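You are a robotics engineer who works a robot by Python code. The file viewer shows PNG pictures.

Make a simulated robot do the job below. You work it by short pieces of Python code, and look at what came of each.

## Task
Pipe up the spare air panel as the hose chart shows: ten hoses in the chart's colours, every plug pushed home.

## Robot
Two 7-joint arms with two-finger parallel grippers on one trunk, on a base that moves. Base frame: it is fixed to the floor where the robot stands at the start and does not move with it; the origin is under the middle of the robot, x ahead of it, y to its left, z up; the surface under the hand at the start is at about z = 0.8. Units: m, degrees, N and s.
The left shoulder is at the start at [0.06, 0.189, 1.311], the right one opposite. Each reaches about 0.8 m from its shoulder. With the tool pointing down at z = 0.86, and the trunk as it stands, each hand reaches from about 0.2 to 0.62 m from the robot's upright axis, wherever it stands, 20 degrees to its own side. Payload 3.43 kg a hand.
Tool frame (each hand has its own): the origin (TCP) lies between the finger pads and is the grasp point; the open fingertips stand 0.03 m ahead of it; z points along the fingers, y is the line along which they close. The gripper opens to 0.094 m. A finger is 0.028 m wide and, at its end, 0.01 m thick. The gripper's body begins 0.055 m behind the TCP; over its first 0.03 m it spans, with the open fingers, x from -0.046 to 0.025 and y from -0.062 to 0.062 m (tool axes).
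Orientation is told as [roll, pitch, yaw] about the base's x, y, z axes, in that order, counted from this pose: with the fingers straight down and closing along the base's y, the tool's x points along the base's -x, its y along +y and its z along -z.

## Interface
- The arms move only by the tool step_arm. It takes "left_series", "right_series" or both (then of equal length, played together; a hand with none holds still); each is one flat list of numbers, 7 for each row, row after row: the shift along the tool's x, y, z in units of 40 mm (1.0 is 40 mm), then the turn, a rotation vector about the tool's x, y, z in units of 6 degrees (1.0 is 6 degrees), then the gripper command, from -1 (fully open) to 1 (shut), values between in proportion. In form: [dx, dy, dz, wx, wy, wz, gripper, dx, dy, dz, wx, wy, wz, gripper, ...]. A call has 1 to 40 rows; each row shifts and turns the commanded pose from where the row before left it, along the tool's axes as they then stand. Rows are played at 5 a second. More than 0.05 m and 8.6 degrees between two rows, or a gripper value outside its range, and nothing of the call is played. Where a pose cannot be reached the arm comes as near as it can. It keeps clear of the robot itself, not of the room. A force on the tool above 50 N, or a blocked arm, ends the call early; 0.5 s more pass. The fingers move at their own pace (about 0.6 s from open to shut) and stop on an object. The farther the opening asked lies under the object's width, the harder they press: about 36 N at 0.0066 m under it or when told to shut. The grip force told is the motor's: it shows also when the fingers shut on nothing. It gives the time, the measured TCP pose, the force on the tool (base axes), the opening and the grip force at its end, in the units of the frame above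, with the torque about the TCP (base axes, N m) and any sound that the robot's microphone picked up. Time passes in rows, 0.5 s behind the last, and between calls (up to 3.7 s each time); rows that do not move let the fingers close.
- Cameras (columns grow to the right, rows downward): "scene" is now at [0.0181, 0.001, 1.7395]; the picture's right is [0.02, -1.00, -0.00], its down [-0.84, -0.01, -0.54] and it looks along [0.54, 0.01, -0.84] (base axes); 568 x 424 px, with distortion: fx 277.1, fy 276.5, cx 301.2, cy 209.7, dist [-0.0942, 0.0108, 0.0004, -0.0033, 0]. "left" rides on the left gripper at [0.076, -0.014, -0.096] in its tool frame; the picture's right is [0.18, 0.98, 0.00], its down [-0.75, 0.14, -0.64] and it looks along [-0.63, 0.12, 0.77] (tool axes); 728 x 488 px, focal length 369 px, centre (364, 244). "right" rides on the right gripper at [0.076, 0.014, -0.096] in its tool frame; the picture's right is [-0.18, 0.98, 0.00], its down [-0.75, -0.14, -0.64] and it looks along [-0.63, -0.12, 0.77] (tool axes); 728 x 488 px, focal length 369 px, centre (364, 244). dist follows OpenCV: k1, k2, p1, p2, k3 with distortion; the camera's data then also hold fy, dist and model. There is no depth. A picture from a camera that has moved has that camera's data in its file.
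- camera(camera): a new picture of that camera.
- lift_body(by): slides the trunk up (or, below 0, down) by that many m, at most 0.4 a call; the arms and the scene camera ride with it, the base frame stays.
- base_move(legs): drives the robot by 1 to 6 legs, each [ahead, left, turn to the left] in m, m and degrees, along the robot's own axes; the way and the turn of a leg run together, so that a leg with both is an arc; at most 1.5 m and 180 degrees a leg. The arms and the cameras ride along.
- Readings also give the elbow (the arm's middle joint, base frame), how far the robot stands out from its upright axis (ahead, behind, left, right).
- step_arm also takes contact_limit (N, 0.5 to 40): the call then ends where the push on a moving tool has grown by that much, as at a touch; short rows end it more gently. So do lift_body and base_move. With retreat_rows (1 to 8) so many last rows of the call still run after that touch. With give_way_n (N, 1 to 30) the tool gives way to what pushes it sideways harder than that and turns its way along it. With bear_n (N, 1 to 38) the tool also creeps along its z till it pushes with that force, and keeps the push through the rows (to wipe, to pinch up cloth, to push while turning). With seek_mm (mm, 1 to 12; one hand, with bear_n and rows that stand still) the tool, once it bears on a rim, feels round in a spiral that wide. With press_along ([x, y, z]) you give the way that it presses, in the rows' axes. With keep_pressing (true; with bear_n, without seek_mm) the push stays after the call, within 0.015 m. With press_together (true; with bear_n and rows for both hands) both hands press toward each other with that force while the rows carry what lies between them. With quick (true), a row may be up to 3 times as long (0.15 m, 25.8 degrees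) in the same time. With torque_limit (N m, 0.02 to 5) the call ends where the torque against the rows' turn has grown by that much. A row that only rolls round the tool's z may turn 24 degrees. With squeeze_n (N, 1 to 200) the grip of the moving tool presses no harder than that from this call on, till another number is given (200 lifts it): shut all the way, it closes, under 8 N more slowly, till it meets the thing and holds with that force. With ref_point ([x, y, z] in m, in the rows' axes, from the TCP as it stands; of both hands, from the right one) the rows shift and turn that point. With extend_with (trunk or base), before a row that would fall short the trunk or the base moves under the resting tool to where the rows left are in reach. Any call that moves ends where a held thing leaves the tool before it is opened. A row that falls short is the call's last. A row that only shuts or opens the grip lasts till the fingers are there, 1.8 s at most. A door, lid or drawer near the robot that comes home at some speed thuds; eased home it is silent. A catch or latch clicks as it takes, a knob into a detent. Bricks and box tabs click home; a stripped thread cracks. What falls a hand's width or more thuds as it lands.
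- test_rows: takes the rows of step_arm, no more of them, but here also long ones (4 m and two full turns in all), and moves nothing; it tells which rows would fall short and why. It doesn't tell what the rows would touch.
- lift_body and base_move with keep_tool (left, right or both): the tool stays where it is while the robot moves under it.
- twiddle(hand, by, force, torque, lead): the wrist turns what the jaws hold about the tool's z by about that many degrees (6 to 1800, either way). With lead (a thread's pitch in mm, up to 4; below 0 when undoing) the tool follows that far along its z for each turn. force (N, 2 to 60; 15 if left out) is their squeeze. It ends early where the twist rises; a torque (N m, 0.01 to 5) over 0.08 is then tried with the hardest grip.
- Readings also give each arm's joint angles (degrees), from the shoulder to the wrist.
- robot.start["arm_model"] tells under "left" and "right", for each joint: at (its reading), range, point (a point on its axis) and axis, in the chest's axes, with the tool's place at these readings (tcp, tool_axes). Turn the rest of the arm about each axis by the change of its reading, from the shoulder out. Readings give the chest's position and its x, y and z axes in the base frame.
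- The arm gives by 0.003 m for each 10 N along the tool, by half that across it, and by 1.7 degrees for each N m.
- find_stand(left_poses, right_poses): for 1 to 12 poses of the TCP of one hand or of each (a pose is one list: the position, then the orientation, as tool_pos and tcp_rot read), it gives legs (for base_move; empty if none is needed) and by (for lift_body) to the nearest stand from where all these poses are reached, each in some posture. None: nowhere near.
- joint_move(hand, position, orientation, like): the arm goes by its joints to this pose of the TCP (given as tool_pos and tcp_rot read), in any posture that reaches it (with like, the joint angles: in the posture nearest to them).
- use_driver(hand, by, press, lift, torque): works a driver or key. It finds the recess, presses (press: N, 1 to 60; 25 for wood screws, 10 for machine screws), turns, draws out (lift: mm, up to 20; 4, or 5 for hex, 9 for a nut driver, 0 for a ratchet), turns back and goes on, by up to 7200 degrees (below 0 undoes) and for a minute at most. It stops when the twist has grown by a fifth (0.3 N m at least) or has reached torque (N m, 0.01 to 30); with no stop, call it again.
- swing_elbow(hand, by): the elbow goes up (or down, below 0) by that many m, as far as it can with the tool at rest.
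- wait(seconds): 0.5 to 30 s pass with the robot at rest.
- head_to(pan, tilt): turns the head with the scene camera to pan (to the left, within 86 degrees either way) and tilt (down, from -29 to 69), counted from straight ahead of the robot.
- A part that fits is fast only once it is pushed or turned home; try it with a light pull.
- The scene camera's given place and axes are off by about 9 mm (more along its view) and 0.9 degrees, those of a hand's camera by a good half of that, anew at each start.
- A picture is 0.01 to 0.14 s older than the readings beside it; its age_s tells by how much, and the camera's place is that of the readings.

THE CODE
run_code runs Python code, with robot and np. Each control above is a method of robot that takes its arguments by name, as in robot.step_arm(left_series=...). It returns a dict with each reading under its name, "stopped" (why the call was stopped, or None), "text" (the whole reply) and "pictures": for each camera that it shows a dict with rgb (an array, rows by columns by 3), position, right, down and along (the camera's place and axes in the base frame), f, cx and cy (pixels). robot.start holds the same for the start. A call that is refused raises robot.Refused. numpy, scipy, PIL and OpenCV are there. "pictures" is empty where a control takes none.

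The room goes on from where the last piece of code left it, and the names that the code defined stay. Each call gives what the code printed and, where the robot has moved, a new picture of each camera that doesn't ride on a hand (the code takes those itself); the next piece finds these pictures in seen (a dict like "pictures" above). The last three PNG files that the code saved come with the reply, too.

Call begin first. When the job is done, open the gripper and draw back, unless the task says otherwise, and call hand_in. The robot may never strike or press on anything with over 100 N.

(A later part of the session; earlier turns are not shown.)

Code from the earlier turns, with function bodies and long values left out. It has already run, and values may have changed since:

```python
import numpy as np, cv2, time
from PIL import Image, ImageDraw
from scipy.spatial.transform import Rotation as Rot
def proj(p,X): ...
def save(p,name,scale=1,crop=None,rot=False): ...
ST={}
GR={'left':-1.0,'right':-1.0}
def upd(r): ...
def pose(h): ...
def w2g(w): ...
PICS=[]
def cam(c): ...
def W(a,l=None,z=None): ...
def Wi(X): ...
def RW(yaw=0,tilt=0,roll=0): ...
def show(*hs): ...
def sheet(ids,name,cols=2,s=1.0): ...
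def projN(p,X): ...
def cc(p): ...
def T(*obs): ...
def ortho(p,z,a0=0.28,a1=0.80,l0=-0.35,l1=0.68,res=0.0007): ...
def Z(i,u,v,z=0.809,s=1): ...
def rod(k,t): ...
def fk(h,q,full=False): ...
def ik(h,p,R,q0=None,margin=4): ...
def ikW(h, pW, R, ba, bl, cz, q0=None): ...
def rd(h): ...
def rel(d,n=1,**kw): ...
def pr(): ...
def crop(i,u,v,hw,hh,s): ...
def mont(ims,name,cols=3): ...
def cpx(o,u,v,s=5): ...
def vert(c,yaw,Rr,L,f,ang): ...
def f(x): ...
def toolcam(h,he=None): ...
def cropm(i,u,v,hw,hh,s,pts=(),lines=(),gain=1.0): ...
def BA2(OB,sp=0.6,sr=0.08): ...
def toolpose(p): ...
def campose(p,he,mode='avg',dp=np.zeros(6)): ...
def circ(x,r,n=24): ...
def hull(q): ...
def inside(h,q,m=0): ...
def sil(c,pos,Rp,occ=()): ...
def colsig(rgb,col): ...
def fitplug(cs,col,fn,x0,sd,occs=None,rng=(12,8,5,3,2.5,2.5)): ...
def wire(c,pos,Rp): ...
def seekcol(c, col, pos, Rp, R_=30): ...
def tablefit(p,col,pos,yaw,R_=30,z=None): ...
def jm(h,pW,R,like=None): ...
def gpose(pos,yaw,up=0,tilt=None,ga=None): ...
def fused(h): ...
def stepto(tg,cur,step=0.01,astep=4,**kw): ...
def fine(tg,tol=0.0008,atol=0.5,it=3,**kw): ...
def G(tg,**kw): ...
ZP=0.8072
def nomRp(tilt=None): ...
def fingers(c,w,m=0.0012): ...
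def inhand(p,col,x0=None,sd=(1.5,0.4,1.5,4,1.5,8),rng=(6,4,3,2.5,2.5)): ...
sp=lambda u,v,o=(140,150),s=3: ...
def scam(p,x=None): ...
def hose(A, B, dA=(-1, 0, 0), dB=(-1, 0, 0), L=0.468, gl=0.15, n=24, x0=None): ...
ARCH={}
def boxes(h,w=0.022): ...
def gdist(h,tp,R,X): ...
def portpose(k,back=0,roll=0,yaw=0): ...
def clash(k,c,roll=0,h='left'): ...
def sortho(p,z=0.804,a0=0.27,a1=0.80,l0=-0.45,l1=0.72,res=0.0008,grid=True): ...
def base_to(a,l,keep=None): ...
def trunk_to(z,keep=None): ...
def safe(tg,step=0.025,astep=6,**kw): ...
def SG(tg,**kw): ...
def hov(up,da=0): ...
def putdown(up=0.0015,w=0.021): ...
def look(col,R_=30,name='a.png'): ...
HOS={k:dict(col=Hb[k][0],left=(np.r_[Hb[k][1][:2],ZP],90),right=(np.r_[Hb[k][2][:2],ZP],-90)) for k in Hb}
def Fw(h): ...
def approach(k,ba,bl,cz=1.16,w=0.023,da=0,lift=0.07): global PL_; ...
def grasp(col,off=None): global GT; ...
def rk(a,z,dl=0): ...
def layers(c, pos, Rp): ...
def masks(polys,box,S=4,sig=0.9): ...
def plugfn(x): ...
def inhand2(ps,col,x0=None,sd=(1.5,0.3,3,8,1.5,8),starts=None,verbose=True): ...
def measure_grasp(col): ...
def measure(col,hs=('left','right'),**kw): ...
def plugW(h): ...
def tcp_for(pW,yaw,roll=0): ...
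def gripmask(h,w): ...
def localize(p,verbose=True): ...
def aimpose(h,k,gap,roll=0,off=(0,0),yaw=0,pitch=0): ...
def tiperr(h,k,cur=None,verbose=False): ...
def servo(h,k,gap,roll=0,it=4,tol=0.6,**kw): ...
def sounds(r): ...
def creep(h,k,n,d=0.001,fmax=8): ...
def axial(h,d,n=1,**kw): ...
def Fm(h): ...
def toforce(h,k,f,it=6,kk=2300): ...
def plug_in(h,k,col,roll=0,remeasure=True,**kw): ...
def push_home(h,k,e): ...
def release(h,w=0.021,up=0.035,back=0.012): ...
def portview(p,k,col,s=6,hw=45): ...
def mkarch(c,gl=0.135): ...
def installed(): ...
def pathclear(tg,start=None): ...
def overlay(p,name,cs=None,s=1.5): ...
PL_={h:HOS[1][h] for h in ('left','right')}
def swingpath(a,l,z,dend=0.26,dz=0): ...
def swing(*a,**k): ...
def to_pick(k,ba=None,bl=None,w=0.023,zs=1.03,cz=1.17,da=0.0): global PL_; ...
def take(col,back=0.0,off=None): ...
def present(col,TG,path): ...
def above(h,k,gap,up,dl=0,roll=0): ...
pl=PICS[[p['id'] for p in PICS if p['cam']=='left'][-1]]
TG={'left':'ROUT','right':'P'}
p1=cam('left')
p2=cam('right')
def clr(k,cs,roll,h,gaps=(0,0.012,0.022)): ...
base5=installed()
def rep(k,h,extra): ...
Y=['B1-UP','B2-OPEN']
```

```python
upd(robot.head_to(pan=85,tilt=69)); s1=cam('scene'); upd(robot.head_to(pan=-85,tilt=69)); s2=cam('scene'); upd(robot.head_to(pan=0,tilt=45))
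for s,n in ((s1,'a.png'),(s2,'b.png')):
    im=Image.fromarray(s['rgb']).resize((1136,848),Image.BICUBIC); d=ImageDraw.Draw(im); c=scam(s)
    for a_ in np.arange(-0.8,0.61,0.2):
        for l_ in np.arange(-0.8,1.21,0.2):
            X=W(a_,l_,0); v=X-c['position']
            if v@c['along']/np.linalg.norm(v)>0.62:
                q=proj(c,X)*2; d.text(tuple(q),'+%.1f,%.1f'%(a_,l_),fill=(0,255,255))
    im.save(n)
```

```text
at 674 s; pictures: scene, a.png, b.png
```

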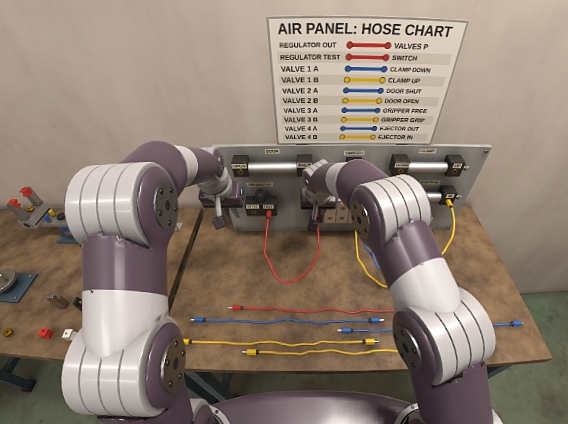

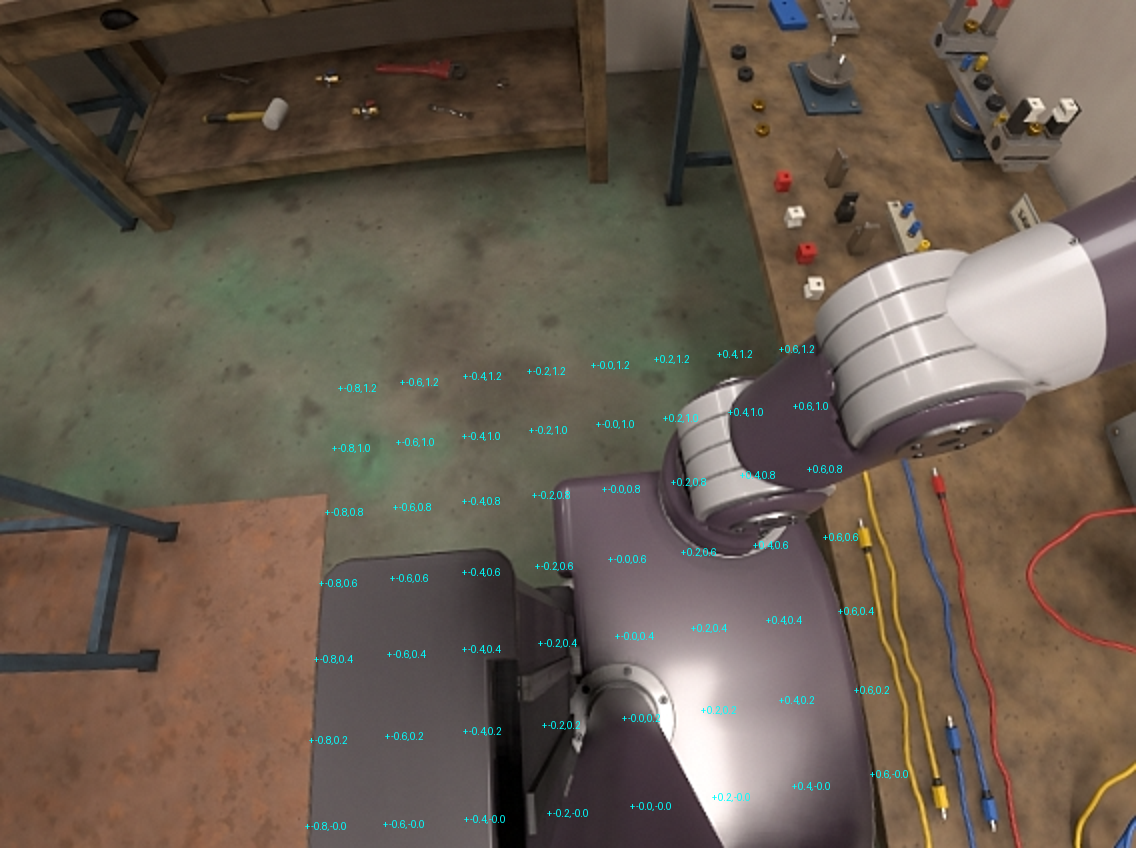

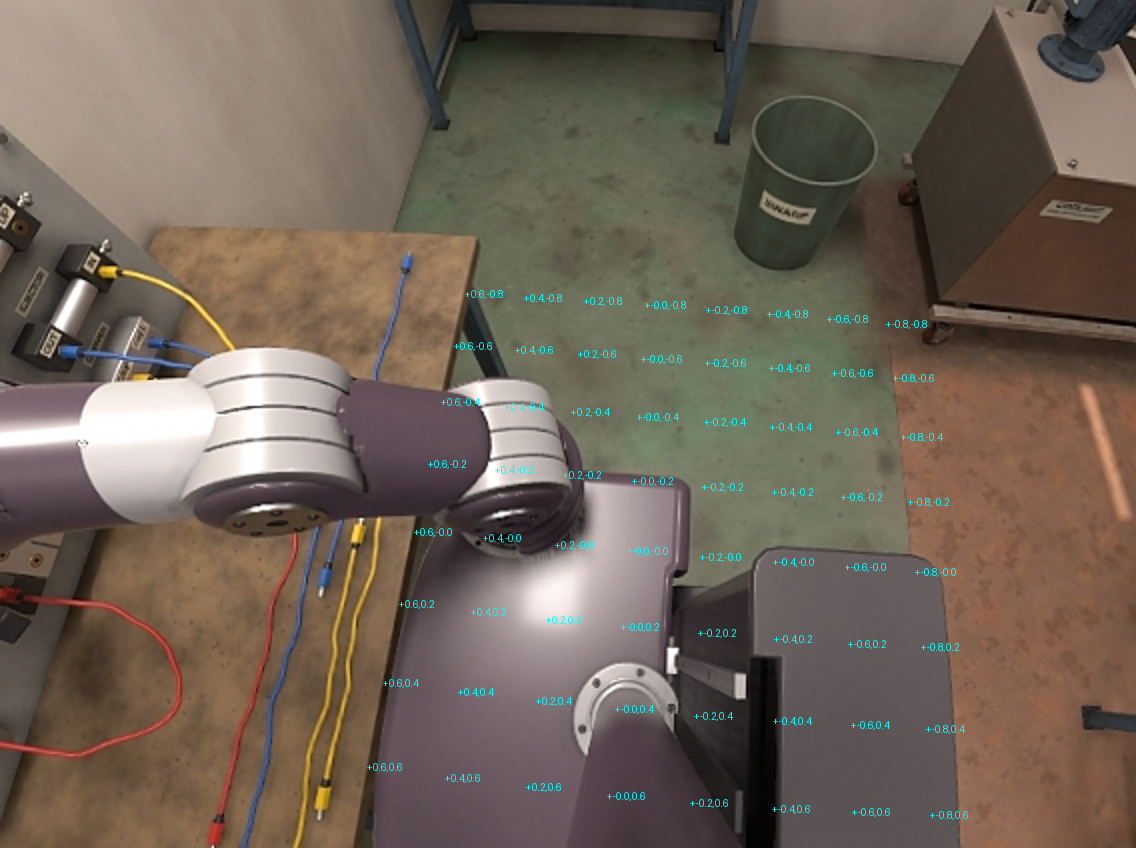

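```python
HOS[9]['left']=(W(0.365,0.652,ZP),90); HOS[9]['right']=(W(0.368,0.154,ZP),-90)
to_pick(9,bl=0.40,w=0.021,zs=1.06)
```

```text
standby {'left': (0.113, 'tip', 'ROUT-P', 0, array([0.62 , 0.521, 1.06 ])), 'right': (0.033, 'tip', 'ROUT-P', 0, array([0.685, 0.288, 1.003]))}
base None [-0.1291  0.398   1.1219] -18.5
trunk None 1.1684
down {'left': (0.163, 'cam', 'ROUT-P', 3, array([0.365, 0.636, 0.834])), 'right': (0.133, 'cam', 'ROUT-P', 3, array([0.368, 0.17 , 0.834]))}
left W [0.3654 0.6356 0.871 ] rpy [  0.2 -25.1  90.1] F [-0.6  0.9  0.2] w 0.0206 gf 0.0 j [-5.2, 42.9, 39.7, 66.5, -40.4, 40.9, 128.6]
right W [0.3679 0.1699 0.8718] rpy [ -0.1 -25.  -89.8] F [ 0.1 -0.2 -0.4] w 0.0215 gf 0.1 j [-6.0, 45.8, 34.1, 69.7, -40.3, 40.6, 129.3]
left plug [0.3641 0.6508 0.8072] moved [-0.9 -1.2] yaw 90.9 0.22 86 97
right plug [0.3686 0.1536 0.8072] moved [ 0.6 -0.4] yaw -89.8 0.27 102 115
at 684 s; pictures: scene, b.png, a.png, c.png
```

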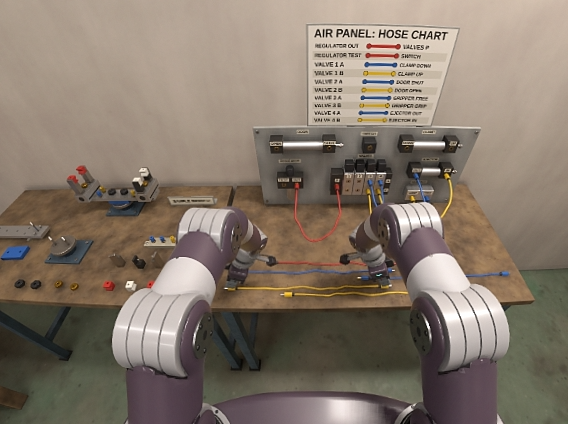

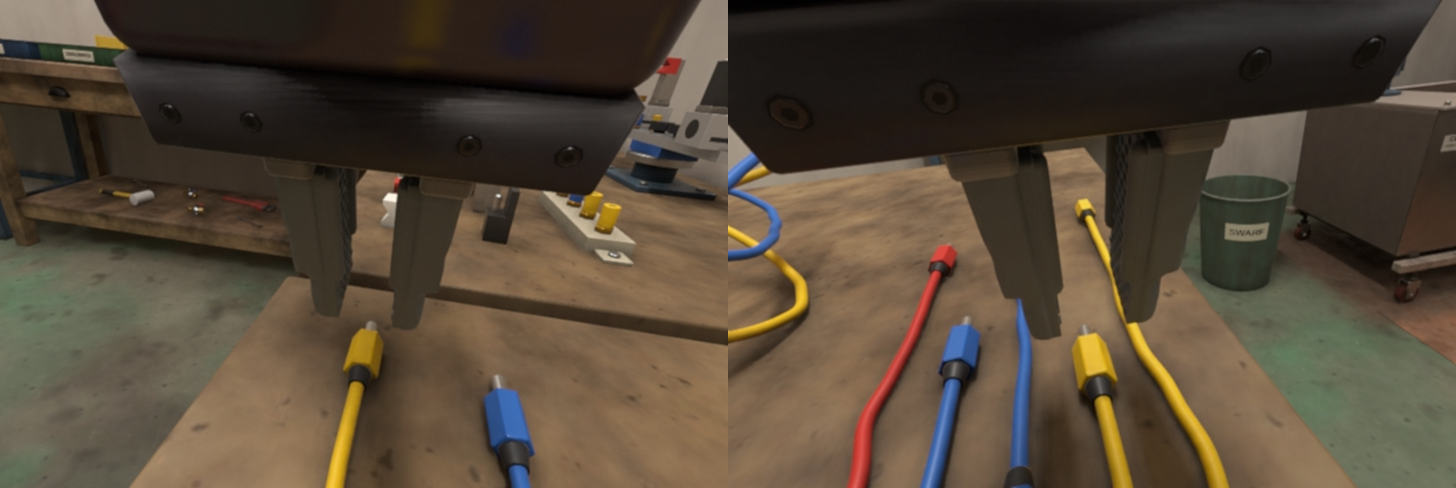

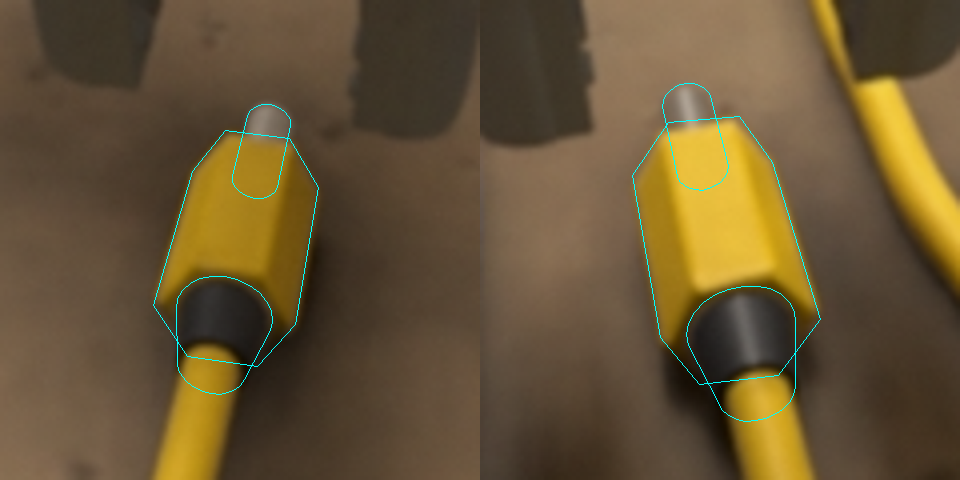

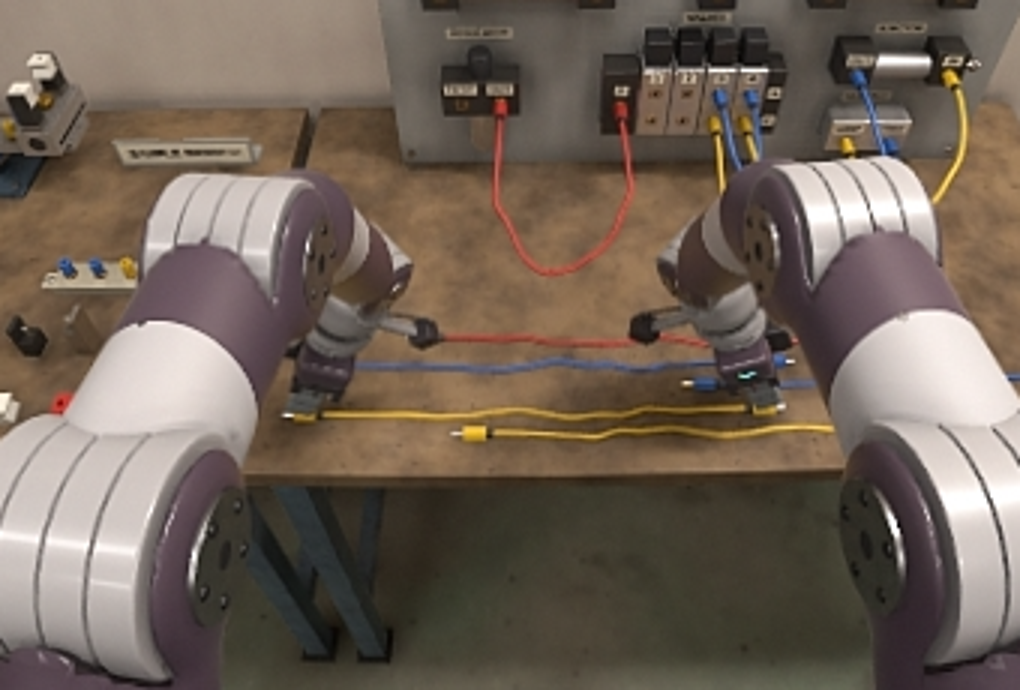

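```python
prr=PICS[[p['id'] for p in PICS if p['cam']=='right'][-1]]
print([Z(prr['id'],u-728,v,0.8035) for u,v in [(1140,348),(1160,378),(1182,412),(1022,370),(1021,410)]])
take('yellow',0.0,off={'right':0.002})
swing(0.40,0.37,1.08,0.27,dz=0.10)
base_to(-0.05,0.32); base_to(0.07,0.32); trunk_to(1.16,keep='both'); show()
TG={'left':'OPEN','right':'B2'}
present('yellow',TG,{'left':[(0.07,0.04,-0.01),(0.04,0.01,-0.01),(0.03,0,-0.005)],'right':[(0.05,0.10),(0.022,0.035),(0.018,0)]})
```

```text
[array([0.3456, 0.1457, 0.8035]), array([0.3427, 0.1649, 0.8035]), array([0.3403, 0.1825, 0.8035]), array([0.3993, 0.1457, 0.8035]), array([0.3996, 0.1671, 0.8035])]
{'left': (array([ 0.2, -0.1, -2.1]), array([0.3, 0. , 0.3])), 'right': (array([-0.3,  0.1,  0.4]), array([0. , 0.4, 0.1]))}
{'left': (array([ 1.2, -0.2,  1.4]), array([ 0.3, -0.2,  0.4])), 'right': (array([-1. , -1. ,  0.7]), array([0.1, 0.1, 0.2]))}
left touch [0.3629 0.6339 0.8336] [-2.8  1.4  2.6]
right touch [0.3718 0.1692 0.8323] [ 1.4 -0.5  3.6]
left w 0.0147 by grasp [ 16.4  -1.6 -25.5]
right w 0.0144 by grasp [ 17.   -2.8 -25.9]
left 698 w 0.0147 f,l,u,pitch,yaw,roll [ 16.5   0.  -26.3   0.7   0.3  -6.3] tip [ 40.5   0.2 -26. ] cost 0.126 sd [0.1 0.  0.  0.2 0.1 0.6]
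right 699 w 0.0144 f,l,u,pitch,yaw,roll [ 16.1   0.1 -26.4  -0.6   0.4  -1.6] tip [ 40.1   0.2 -26.6] cost 0.190 sd [0.1 0.  0.  0.1 0.1 0.4]
{'left': np.float64(16.426659175933345), 'right': np.float64(16.533518640869662)}
left W [0.3628 0.6289 0.9338] rpy [  0.3 -24.9  90.4] F [ 0.2 -0.8 -1.7] w 0.0147 gf 35.9 j [-5.7, 33.6, 38.1, 71.8, -35.7, 45.5, 123.7]
right W [0.3727 0.1758 0.9352] rpy [ -0.1 -25.1 -89.8] F [ 0.1 -0.4  0.2] w 0.0144 gf 35.7 j [-6.8, 37.2, 32.2, 73.9, -36.0, 45.8, 124.1]
swing clear {'left': (0.197, 'cam', 'ROUT-P', 0, array([0.365, 0.627, 0.941])), 'right': (0.157, 'tip', 'A4-EOUT', 0, array([0.371, 0.175, 0.941]))}
base None [-0.0481  0.3204  1.1687] -18.2
base None [0.0663 0.3191 1.1697] -18.5
left W [0.5819 0.428  1.1571] rpy [  0.  -24.9   0.7] F [ 1.  -1.  -0.4] w 0.0147 gf 35.8 j [-12.7, 8.3, 19.7, 92.5, -9.5, 35.5, 19.5]
right W [0.5829 0.158  1.0563] rpy [ -0.1 -24.9   0.4] F [ 0.3 -0.2  0.1] w 0.0143 gf 36.9 j [-3.7, 19.9, 14.5, 106.2, -6.0, 14.5, 8.9]
left 700 w 0.0147 f,l,u,pitch,yaw,roll [ 16.5   0.1 -26.1  -0.1   0.2  -3.9] tip [ 40.5   0.1 -26.1] cost 0.170 sd [0.1 0.  0.1 0.1 0.1 0.5]
right 701 w 0.0143 f,l,u,pitch,yaw,roll [ 16.6  -0.  -26.4   0.7   0.    4.9] tip [ 40.6  -0.  -26.1] cost 0.220 sd [0.1 0.  0.1 0.1 0.1 0.4]
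{'left': (0.157, 'tip', 'ROUT-P', 2, array([0.657, 0.5  , 1.125])), 'right': (0.009, 'fin', 'A3-FREE', 2, array([0.668, 0.205, 0.95 ]))}
left W [0.6582 0.5006 1.1232] rpy [ -0.  -25.   -0.3] F [-0.3 -0.8 -1.2] w 0.0147 gf 36.4 j [-1.2, 23.1, 17.4, 78.9, -0.5, 35.5, 1.0]
right W [0.6697 0.2057 0.9353] rpy [ -0.1 -24.7   0.3] F [-0.1 -1.   0.3] w 0.0143 gf 36.2 j [-9.0, 46.8, 15.9, 80.6, -17.3, 12.7, 25.1]
at 715 s; pictures: scene, a.png, b.png, c.png
```

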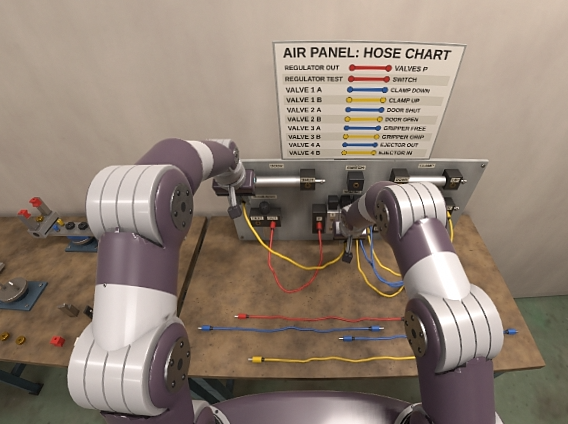

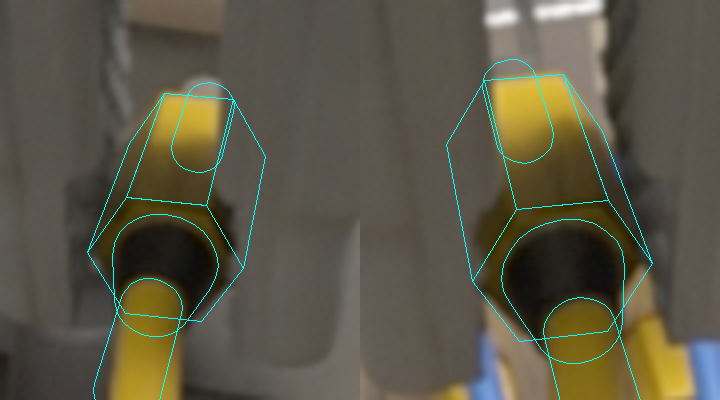

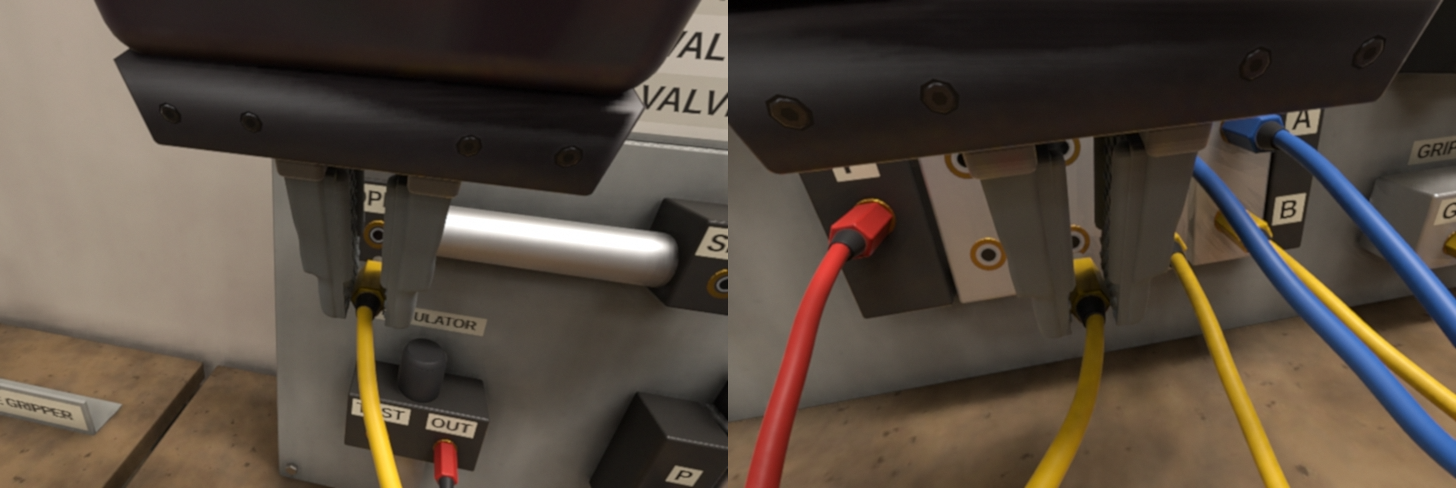

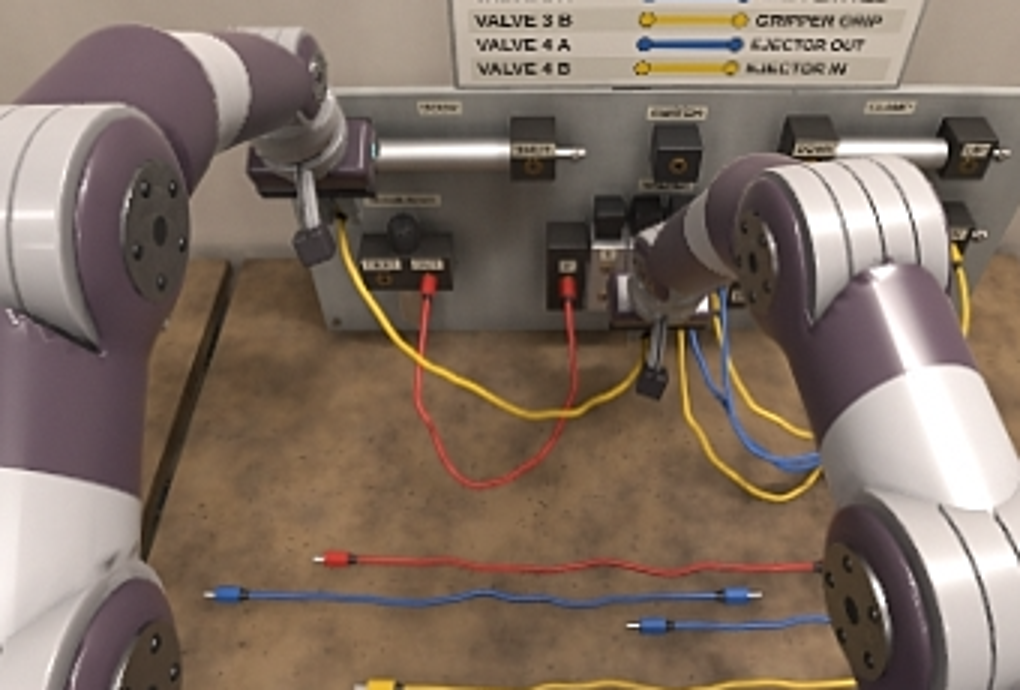

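```python
plug_in('right','B2','yellow'); release('right',up=0.065,back=0.012); p1=cam('right')
safe({'right':[(W(0.63,0.15,1.08),RW(0,20))]})
safe({'left':[above('left','OPEN',0.02,0)]},step=0.012,contact_limit=5)
plug_in('left','OPEN','yellow'); release('left'); p2=cam('left')
sheet([p1['id'],p2['id']],'b.png')
```

```text
right 705 w 0.0143 f,l,u,pitch,yaw,roll [ 16.6  -0.  -26.4   0.8   0.    5.4] tip [ 40.6  -0.  -26. ] cost 0.231 sd [0.1 0.  0.1 0.1 0.1 0.4]
  right B2 tip [-17.7   0.3   0. ] ang [0.2 0.6] F [-0.1 -1.   0.3]
  right B2 tip [-2.4  0.5  1.5] ang [-0.3 -0.2] F [-0.5 -0.3  0.2]
  right B2 tip [-3.3 -0.9  0.1] ang [ 0.2 -0.2] F [0.1 0.4 0.2]
  right B2 tip [-4.8  1.1 -0.1] ang [0.2 0.2] F [ 0.2 -0.2  0.2]
  right B2 tip [-3.7 -1.1 -0.9] ang [-0.2 -0.3] F [-0.  -0.2 -0.1]
Traceback (most recent call last):
  File "code78", line 2, in <module>
    plug_in('right','B2','yellow'); release('right',up=0.065,back=0.012); p1=cam('right')
    ~~~~~~~^^^^^^^^^^^^^^^^^^^^^^^
RuntimeError: not aligned
at 718 s; pictures: scene, c.png
```

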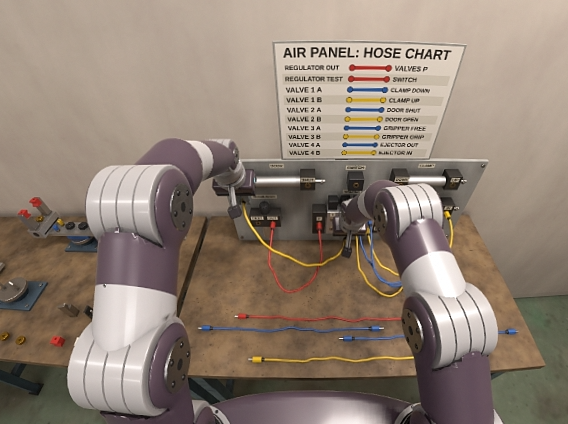

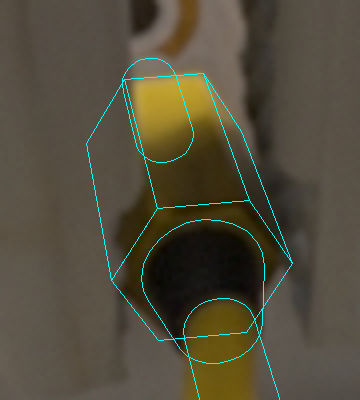

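```python
def gripmask(h,w):
    c=toolcam(h); return fingers(c,w,0.001)+[hull(projN(c,np.array([[x,y,z] for x in(-.023,.023) for y in(-.048,.048) for z in(-.056,-.075)])))]
def servo(h,k,gap,roll=0,it=6,tol=0.7,**kw):
    for i in range(it+1):
        cur=localize(cam(h),verbose=(i==0)); e,ang=tiperr(h,k,cur); tg=aimpose(h,k,gap,roll,**kw)
        eo=e[1:]-np.array(kw.get('off',(0,0)))*1000; ra=np.degrees(Rot.from_matrix(tg[1]@cur[1].T).magnitude())
        print(' ',h,k,'tip',e.round(1),'ang',ang.round(1),'F',Fw(h).round(1))
        if (np.linalg.norm(eo)<tol and abs(e[0]+gap*1000)<2 and ra<0.9) or i==it: break
        if np.linalg.norm(eo)<2.5 and abs(e[0]+gap*1000)<2.5 and ra<0.9: tg=(cur[0]+W(0,-eo[0],-eo[1])*0.00055,cur[1])
        r=stepto({h:tg},{h:cur},step=0.004,contact_limit=3)
        if r['stopped']: break
    return e
plug_in('right','B2','yellow',remeasure=False); release('right',up=0.065,back=0.012); p1=cam('right')
safe({'right':[(W(0.63,0.15,1.08),RW(0,20))]})
safe({'left':[above('left','OPEN',0.02,0)]},step=0.012,contact_limit=5)
plug_in('left','OPEN','yellow'); release('left'); p2=cam('left')
sheet([p1['id'],p2['id']],'b.png')
```

```text
right ports ['B1'] corr [ 0.1 -0.2  0.2] res [-0.  0.]
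  right B2 tip [-3.7 -1.2 -0.8] ang [-0.2 -0.3] F [-0.  -0.2 -0.1]
  right B2 tip [-3.7 -1.3 -0.8] ang [-0.2 -0.2] F [-0.1 -0.3  1. ]
  right B2 tip [-4.5 -0.1 -1.6] ang [-0.4 -0.3] F [ 0.6  0.6 -0.5]
  right B2 tip [-4.2  0.3 -0.3] ang [-0.3 -0.3] F [-0.5 -0.3  0.1]
   tip [ 1.4 -0.2 -0. ] F [-3.3 -0.  -1.8] 
   tip [ 2.5 -0.2  0. ] F [-4.6 -0.1  0.6] 0.0143 []
   tip [ 5.2 -0.1 -0.4] F [-3.3  1.1 -0.8] 0.0143 []
   tip [ 5.5 -0.1 -0.4] F [-5.3  1.8  0.9] 0.0143 []
   tip [ 6.3 -0.2 -0.1] F [-9.4  0.2  1.1] 0.0143 []
   tip [ 7.1 -0.1 -0.2] F [-11.6  -0.3   1.3] 0.0143 []
   tip [ 9.6 -0.3  0.2] F [-10.2  -0.5   1.5] 0.0143 ['heard: snap']
   tip [11.1 -0.2  0. ] F [-12.   -0.5   2.5] 0.0143 []
   tip [11.9 -0.1 -0.4] F [-17.8  -0.2   2.5] 0.0143 []
   tip [11.4 -0.2 -0. ] F [-5.4  1.1  0.6] 0.0143 []
   tip [11.3 -0.2  0. ] F [ 3.8  1.7 -1.2] 0.0143 []
   tip [11.9 -0.1 -0.3] F [-0.3  2.  -0.4] 0.0143 []
B2 {'snap': True, 'depth': 11.9, 'F': -17.8, 'pull': 3.8, 'depth_pull': 11.3}
left 728 w 0.0147 f,l,u,pitch,yaw,roll [ 16.4   0.2 -25.9  -0.3   0.   -1.9] tip [ 40.4   0.2 -26.1] cost 0.191 sd [0.1 0.  0.1 0.1 0.1 0.6]
  left OPEN tip [-20.3   0.3   0.6] ang [ 0.2 -0.3] F [ 0.1  0.  -0.1]
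  left OPEN tip [-5.1 -0.4  2.2] ang [0.2 0.1] F [ 0.4 -0.3  0. ]
  left OPEN tip [-3.9 -1.2 -0.4] ang [0.2 0.1] F [-0.2  0.3 -0.9]
  left OPEN tip [-4.6  0.7  0.6] ang [0.3 0.1] F [-0.4  0.1 -1. ]
  left OPEN tip [-3.8  0.7  1.3] ang [0.3 0.1] F [ 0.1 -0.4  0.1]
  left OPEN tip [-3.7  0.6  1.1] ang [0.3 0.1] F [ 0.3  0.4 -0.6]
  left OPEN tip [-3.9 -0.6 -1. ] ang [0.4 0.1] F [-1.2  0.2 -0.6]
   tip [ 1.7  0.4 -0.8] F [-1.3  1.3 -0.6] 
   tip [ 2.1  0.2 -0.4] F [-2.8  1.7 -2.1] 0.0147 []
   tip [ 3.1 -0.6 -0.1] F [-4.5  1.8 -0.1] 0.0147 []
   tip [ 5.5  1.  -0.2] F [-4.1  2.   0.2] 0.0147 []
   tip [ 6.4  1.  -0.3] F [-7.9  2.5  1.4] 0.0147 []
   tip [ 7.7  0.7 -0.3] F [-10.5   2.2   2.1] 0.0147 []
   tip [ 8.1  0.3 -0.5] F [-12.7   2.2   0.7] 0.0147 []
   tip [12.7  0.4 -1.1] F [-10.    2.2  -0. ] 0.0147 ['heard: snap']
   tip [11.9  0.4 -0.2] F [-12.2   3.2   0.7] 0.0147 []
   tip [12.1  0.7 -0.7] F [-15.9   2.4   0.9] 0.0147 []
   tip [12.5 -0.1 -0.7] F [-6.9  0.4  0.3] 0.0147 []
   tip [12.4  0.4 -0.7] F [ 5.3  1.9 -0.8] 0.0147 []
   tip [12.4  0.6 -0.4] F [ 6.7  3.5 -2.8] 0.0147 []
   tip [12.6  0.7  0.2] F [ 1.5  2.  -0.6] 0.0147 []
   tip [12.6  0.7  0.2] F [ 1.2  1.8 -0.6] 0.0147 []
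   tip [11.8  0.4 -0.3] F [ 4.2  3.8 -2.2] 0.0147 []
   tip [12.5  0.5 -0.7] F [-0.2  2.4  0.2] 0.0147 []
OPEN {'snap': True, 'depth': 12.1, 'F': -15.9, 'pull': 4.2, 'depth_pull': 11.8}
at 768 s; pictures: scene, c.png, b.png
```

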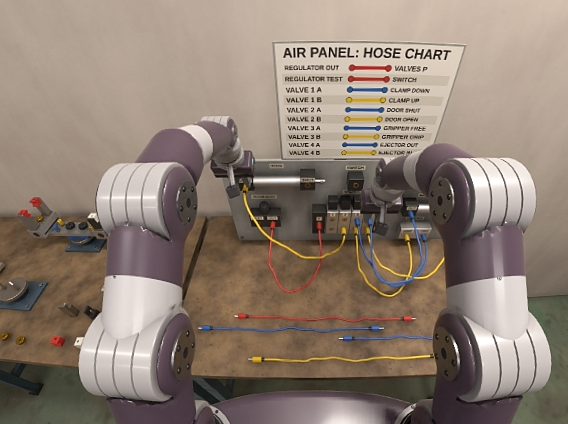

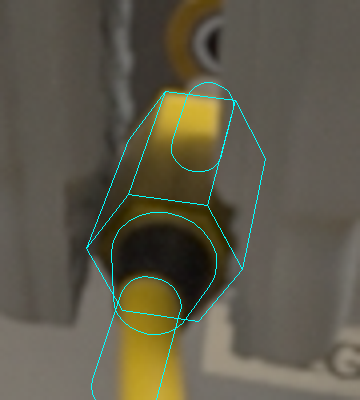

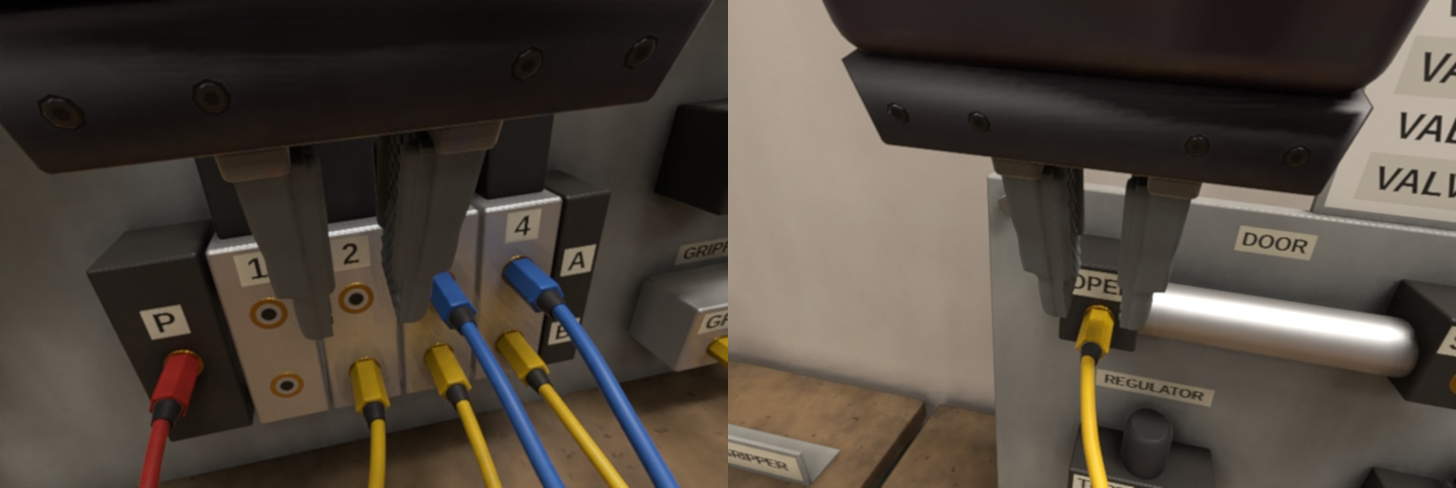

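```python
def to_pick(k,ba=None,bl=None,w=0.023,cz=1.17):
    global PL_
    PL_={h:HOS[k][h] for h in ('left','right')}; A=Wi(PL_['left'][0]);B=Wi(PL_['right'][0]); c=(A+B)/2
    ch=Wi(ST['chest position']); ba=c[0]-0.50 if ba is None else ba; bl=c[1] if bl is None else bl
    amax=max(Wi(pose(h)[0])[0] for h in PL_); back=max(ch[0]-ba,amax-0.50)
    pc=pathclear({h:[(pose(h)[0]-W(back,0,0),pose(h)[1])] for h in PL_}); print('back',back,pc)
    if min(v[0] for v in pc.values())<0.012: raise RuntimeError('not clear')
    base_to(ch[0]-back,ch[1]); ch=Wi(ST['chest position'])
    tg={h:[(W(min(ch[0]+0.53,0.46),ch[1]+s*0.21,1.05),RW(s*10,15))] for h,s in (('left',1),('right',-1))}
    print('standby',pathclear(tg)); safe(tg)
    base_to(ba,bl); trunk_to(cz,keep='both')
    for h in PL_: GR[h]=w2g(w)
    tg={}
    for h,s in (('left',1),('right',-1)):
        q=Wi(PL_[h][0]); tg[h]=[(W(q[0]-0.02,q[1]-s*0.03,1.0),RW(s*45,20)),hov(0.11,-0.01)[h],hov(0.035)[h]]
    print('down',pathclear({h:tg[h]+[hov(0)[h]] for h in tg})); safe(tg); show(); look(HOS[k]['col'])
    save(cam('scene'),'c.png',3,crop=(130,110,470,340))
HOS[10]['left']=(W(0.342,0.464,ZP),90); HOS[10]['right']=(W(0.343,-0.031,ZP),-90)
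to_pick(10)
```

```text
back 0.22304045428753747 {'left': (0.026, 'tip', 'B2-OPEN', 0, array([0.678, 0.504, 1.159])), 'right': (0.102, 'tip', 'A4-EOUT', 0, array([0.621, 0.149, 1.078]))}
base None [-0.1518  0.3223  1.1693] -18.7
standby {'left': (0.148, 'tip', 'B2-OPEN', 0, array([0.465, 0.502, 1.153])), 'right': (0.191, 'tip', 'A4-EOUT', 0, array([0.378, 0.112, 1.05 ]))}
base None [-0.1553  0.2207  1.1686] -19.3
down {'left': (0.141, 'body', 'ROUT-P', 3, array([0.342, 0.447, 0.834])), 'right': (0.134, 'body', 'A4-EOUT', 3, array([ 0.343, -0.015,  0.834]))}
left W [0.3421 0.4467 0.8686] rpy [  0.  -25.4  90.2] F [-0.4 -1.   0.4] w 0.0235 gf 0.1 j [-6.0, 41.6, 43.5, 63.0, -39.4, 42.1, 128.7]
right W [ 0.345  -0.0131  0.8698] rpy [ -0.1 -25.1 -89.9] F [-0.6 -0.   0.3] w 0.0234 gf 0.1 j [-6.1, 46.9, 32.2, 70.9, -40.9, 40.2, 129.7]
left plug [0.3406 0.4657 0.8072] moved [-1.4  1.7] yaw 90.8 0.25 82 96
right plug [ 0.3436 -0.0317  0.8072] moved [ 0.6 -0.7] yaw -89.9 0.27 98 112
at 777 s; pictures: scene, b.png, a.png, c.png
```

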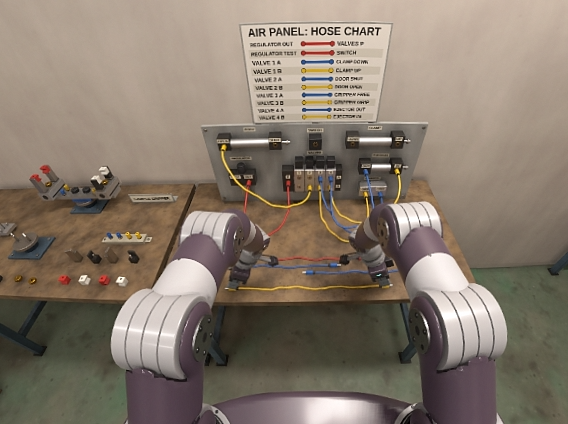

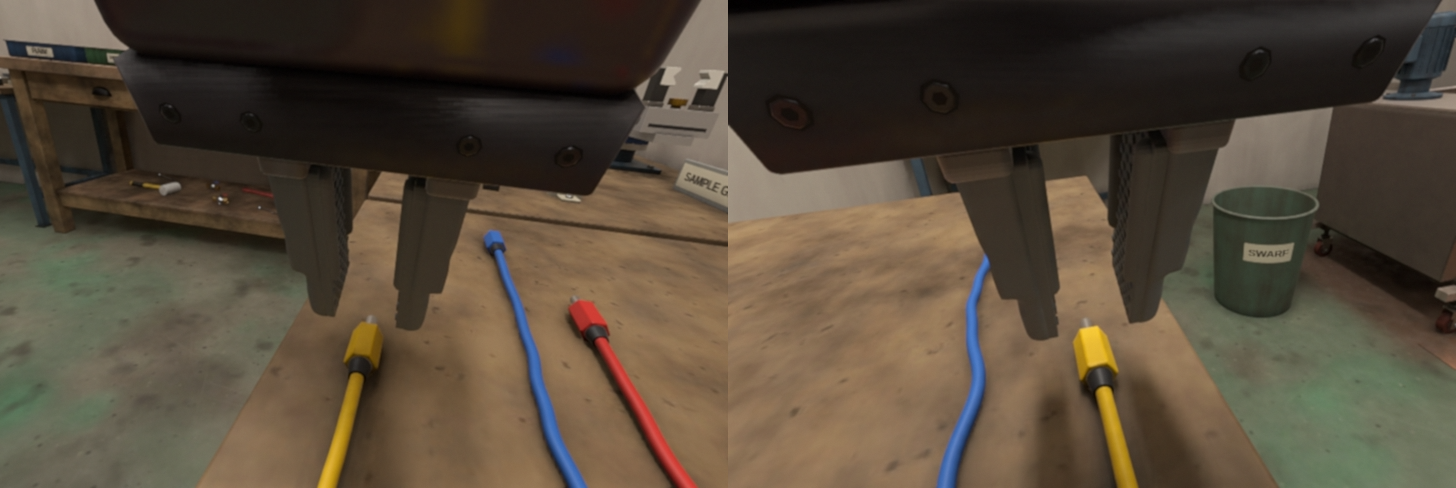

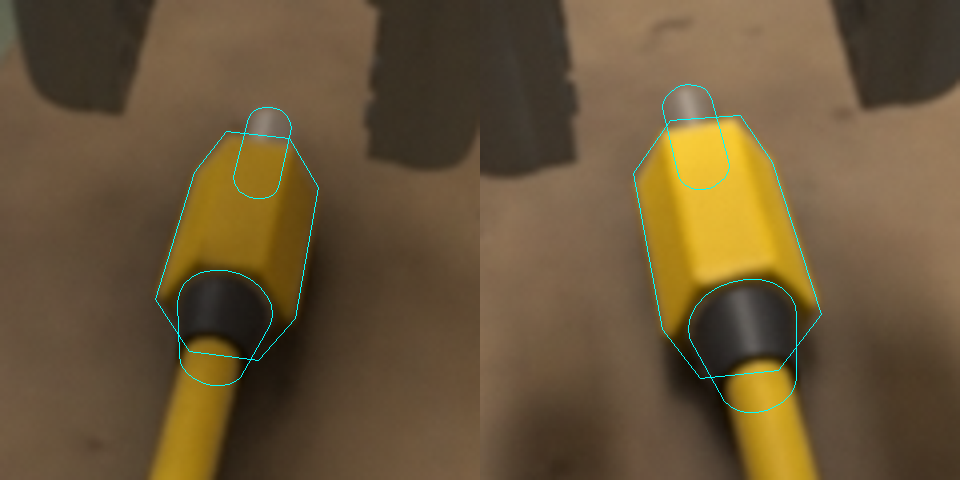

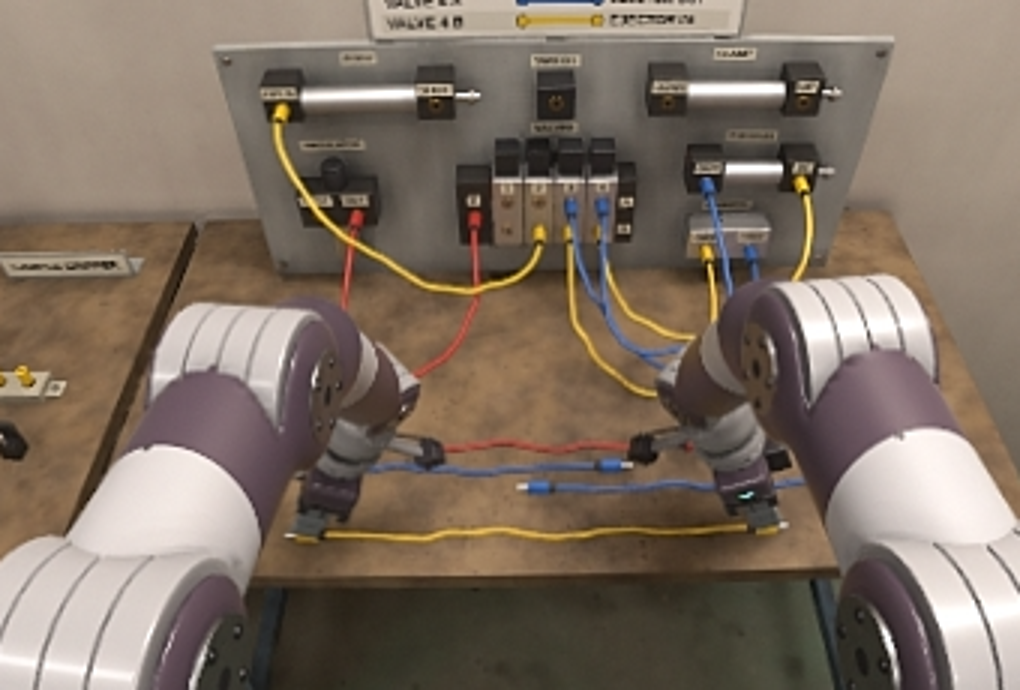

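```python
take('yellow')
swing(0.38,0.19,1.10,0.28,dz=-0.08)
base_to(-0.05,0.08); base_to(0.07,0.08); trunk_to(1.16,keep='both'); show()
TG={'left':'B1','right':'UP'}
present('yellow',TG,{'left':[(0.05,0.12,-0.01),(0.018,0.045),(0.014,0)],'right':[(0.07,0.04,0.04),(0.04,0.02,0.05),(0.03,0.01,0.05)]})
```

```text
{'left': (array([-0.6,  0.3, -0.5]), array([ 0.2, -0.1,  0.2])), 'right': (array([ 1.3, -0. , -0.2]), array([0.1, 0.4, 0.1]))}
{'left': (array([-0.4, -0.2, -0.6]), array([-0.3, -0.1, -0.3])), 'right': (array([ 0.6, -0.3, -0.7]), array([-0.4,  0.2,  0.2]))}
left touch [0.3403 0.4499 0.8339] [0.  0.2 2.2]
right touch [ 0.3427 -0.0158  0.8333] [-1.2 -2.3  7.8]
left w 0.0145 by grasp [ 15.6   0.9 -25.3]
right w 0.0146 by grasp [ 16.2   0.1 -25.8]
left 785 w 0.0145 f,l,u,pitch,yaw,roll [ 14.7   0.1 -26.3  -0.7  -0.1  -2.2] tip [ 38.7   0.1 -26.6] cost 0.126 sd [0.1 0.  0.  0.2 0.1 0.7]
right 786 w 0.0146 f,l,u,pitch,yaw,roll [ 16.4   0.1 -26.4   1.6  -0.6   4.1] tip [ 40.4  -0.1 -25.7] cost 0.163 sd [0.1 0.  0.  0.1 0.1 0.4]
{'left': np.float64(15.151212269355906), 'right': np.float64(16.296688693949747)}
left W [0.3416 0.4451 0.9362] rpy [  0.1 -25.1  91.1] F [-0.2 -0.2 -0.1] w 0.0145 gf 36.0 j [-6.0, 32.0, 41.7, 68.3, -35.1, 47.2, 124.0]
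right W [ 0.3421 -0.0096  0.9357] rpy [ -0.2 -24.7 -89.9] F [-0.1  0.2 -0.4] w 0.0145 gf 35.6 j [-6.3, 37.0, 30.9, 76.4, -36.5, 44.5, 124.2]
swing clear {'left': (0.182, 'tip', 'ROUT-P', 0, array([0.342, 0.443, 0.943])), 'right': (0.163, 'body', 'A4-EOUT', 0, array([ 0.343, -0.01 ,  0.943]))}
base None [-0.0431  0.0767  1.1696] -17.9
base None [0.0755 0.0829 1.1687] -17.7
left W [0.5954 0.2007 1.087 ] rpy [ -0.1 -25.    0.9] F [ 0.1 -0.4  0.3] w 0.0145 gf 36.8 j [-11.2, 11.7, 26.0, 94.0, -12.2, 24.2, 21.8]
right W [ 0.599  -0.081   1.1634] rpy [ -0.1 -24.7   0.9] F [0.6 0.  0.1] w 0.0145 gf 36.1 j [-3.3, 11.4, 11.8, 97.0, -2.5, 34.9, 4.6]
left 787 w 0.0145 f,l,u,pitch,yaw,roll [ 15.1   0.2 -26.2  -1.9  -0.1  -0.6] tip [ 39.1   0.1 -27. ] cost 0.215 sd [0.1 0.  0.1 0.1 0.1 0.5]
right 788 w 0.0145 f,l,u,pitch,yaw,roll [ 16.3   0.1 -26.2   0.8  -0.3   6.4] tip [ 40.3  -0.1 -25.8] cost 0.232 sd [0.1 0.  0.1 0.1 0.1 0.4]
{'left': (0.008, 'tip', 'B2-OPEN', 2, array([0.673, 0.245, 0.935])), 'right': (0.121, 'tip', 'A4-EOUT', 2, array([ 0.657, -0.055,  1.136]))}
left W [0.6724 0.247  0.9362] rpy [  0.  -26.9  -0.1] F [0.5 0.1 0. ] w 0.0145 gf 36.1 j [-3.5, 38.9, 29.2, 76.0, -8.8, 8.9, 11.4]
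right W [ 0.657  -0.0557  1.1374] rpy [ -0.2 -24.3   0.3] F [-1.  -0.8 -0.1] w 0.0145 gf 36.5 j [-6.3, 24.7, 10.2, 83.7, -4.7, 37.3, 9.6]
at 807 s; pictures: scene, a.png, b.png, c.png
```

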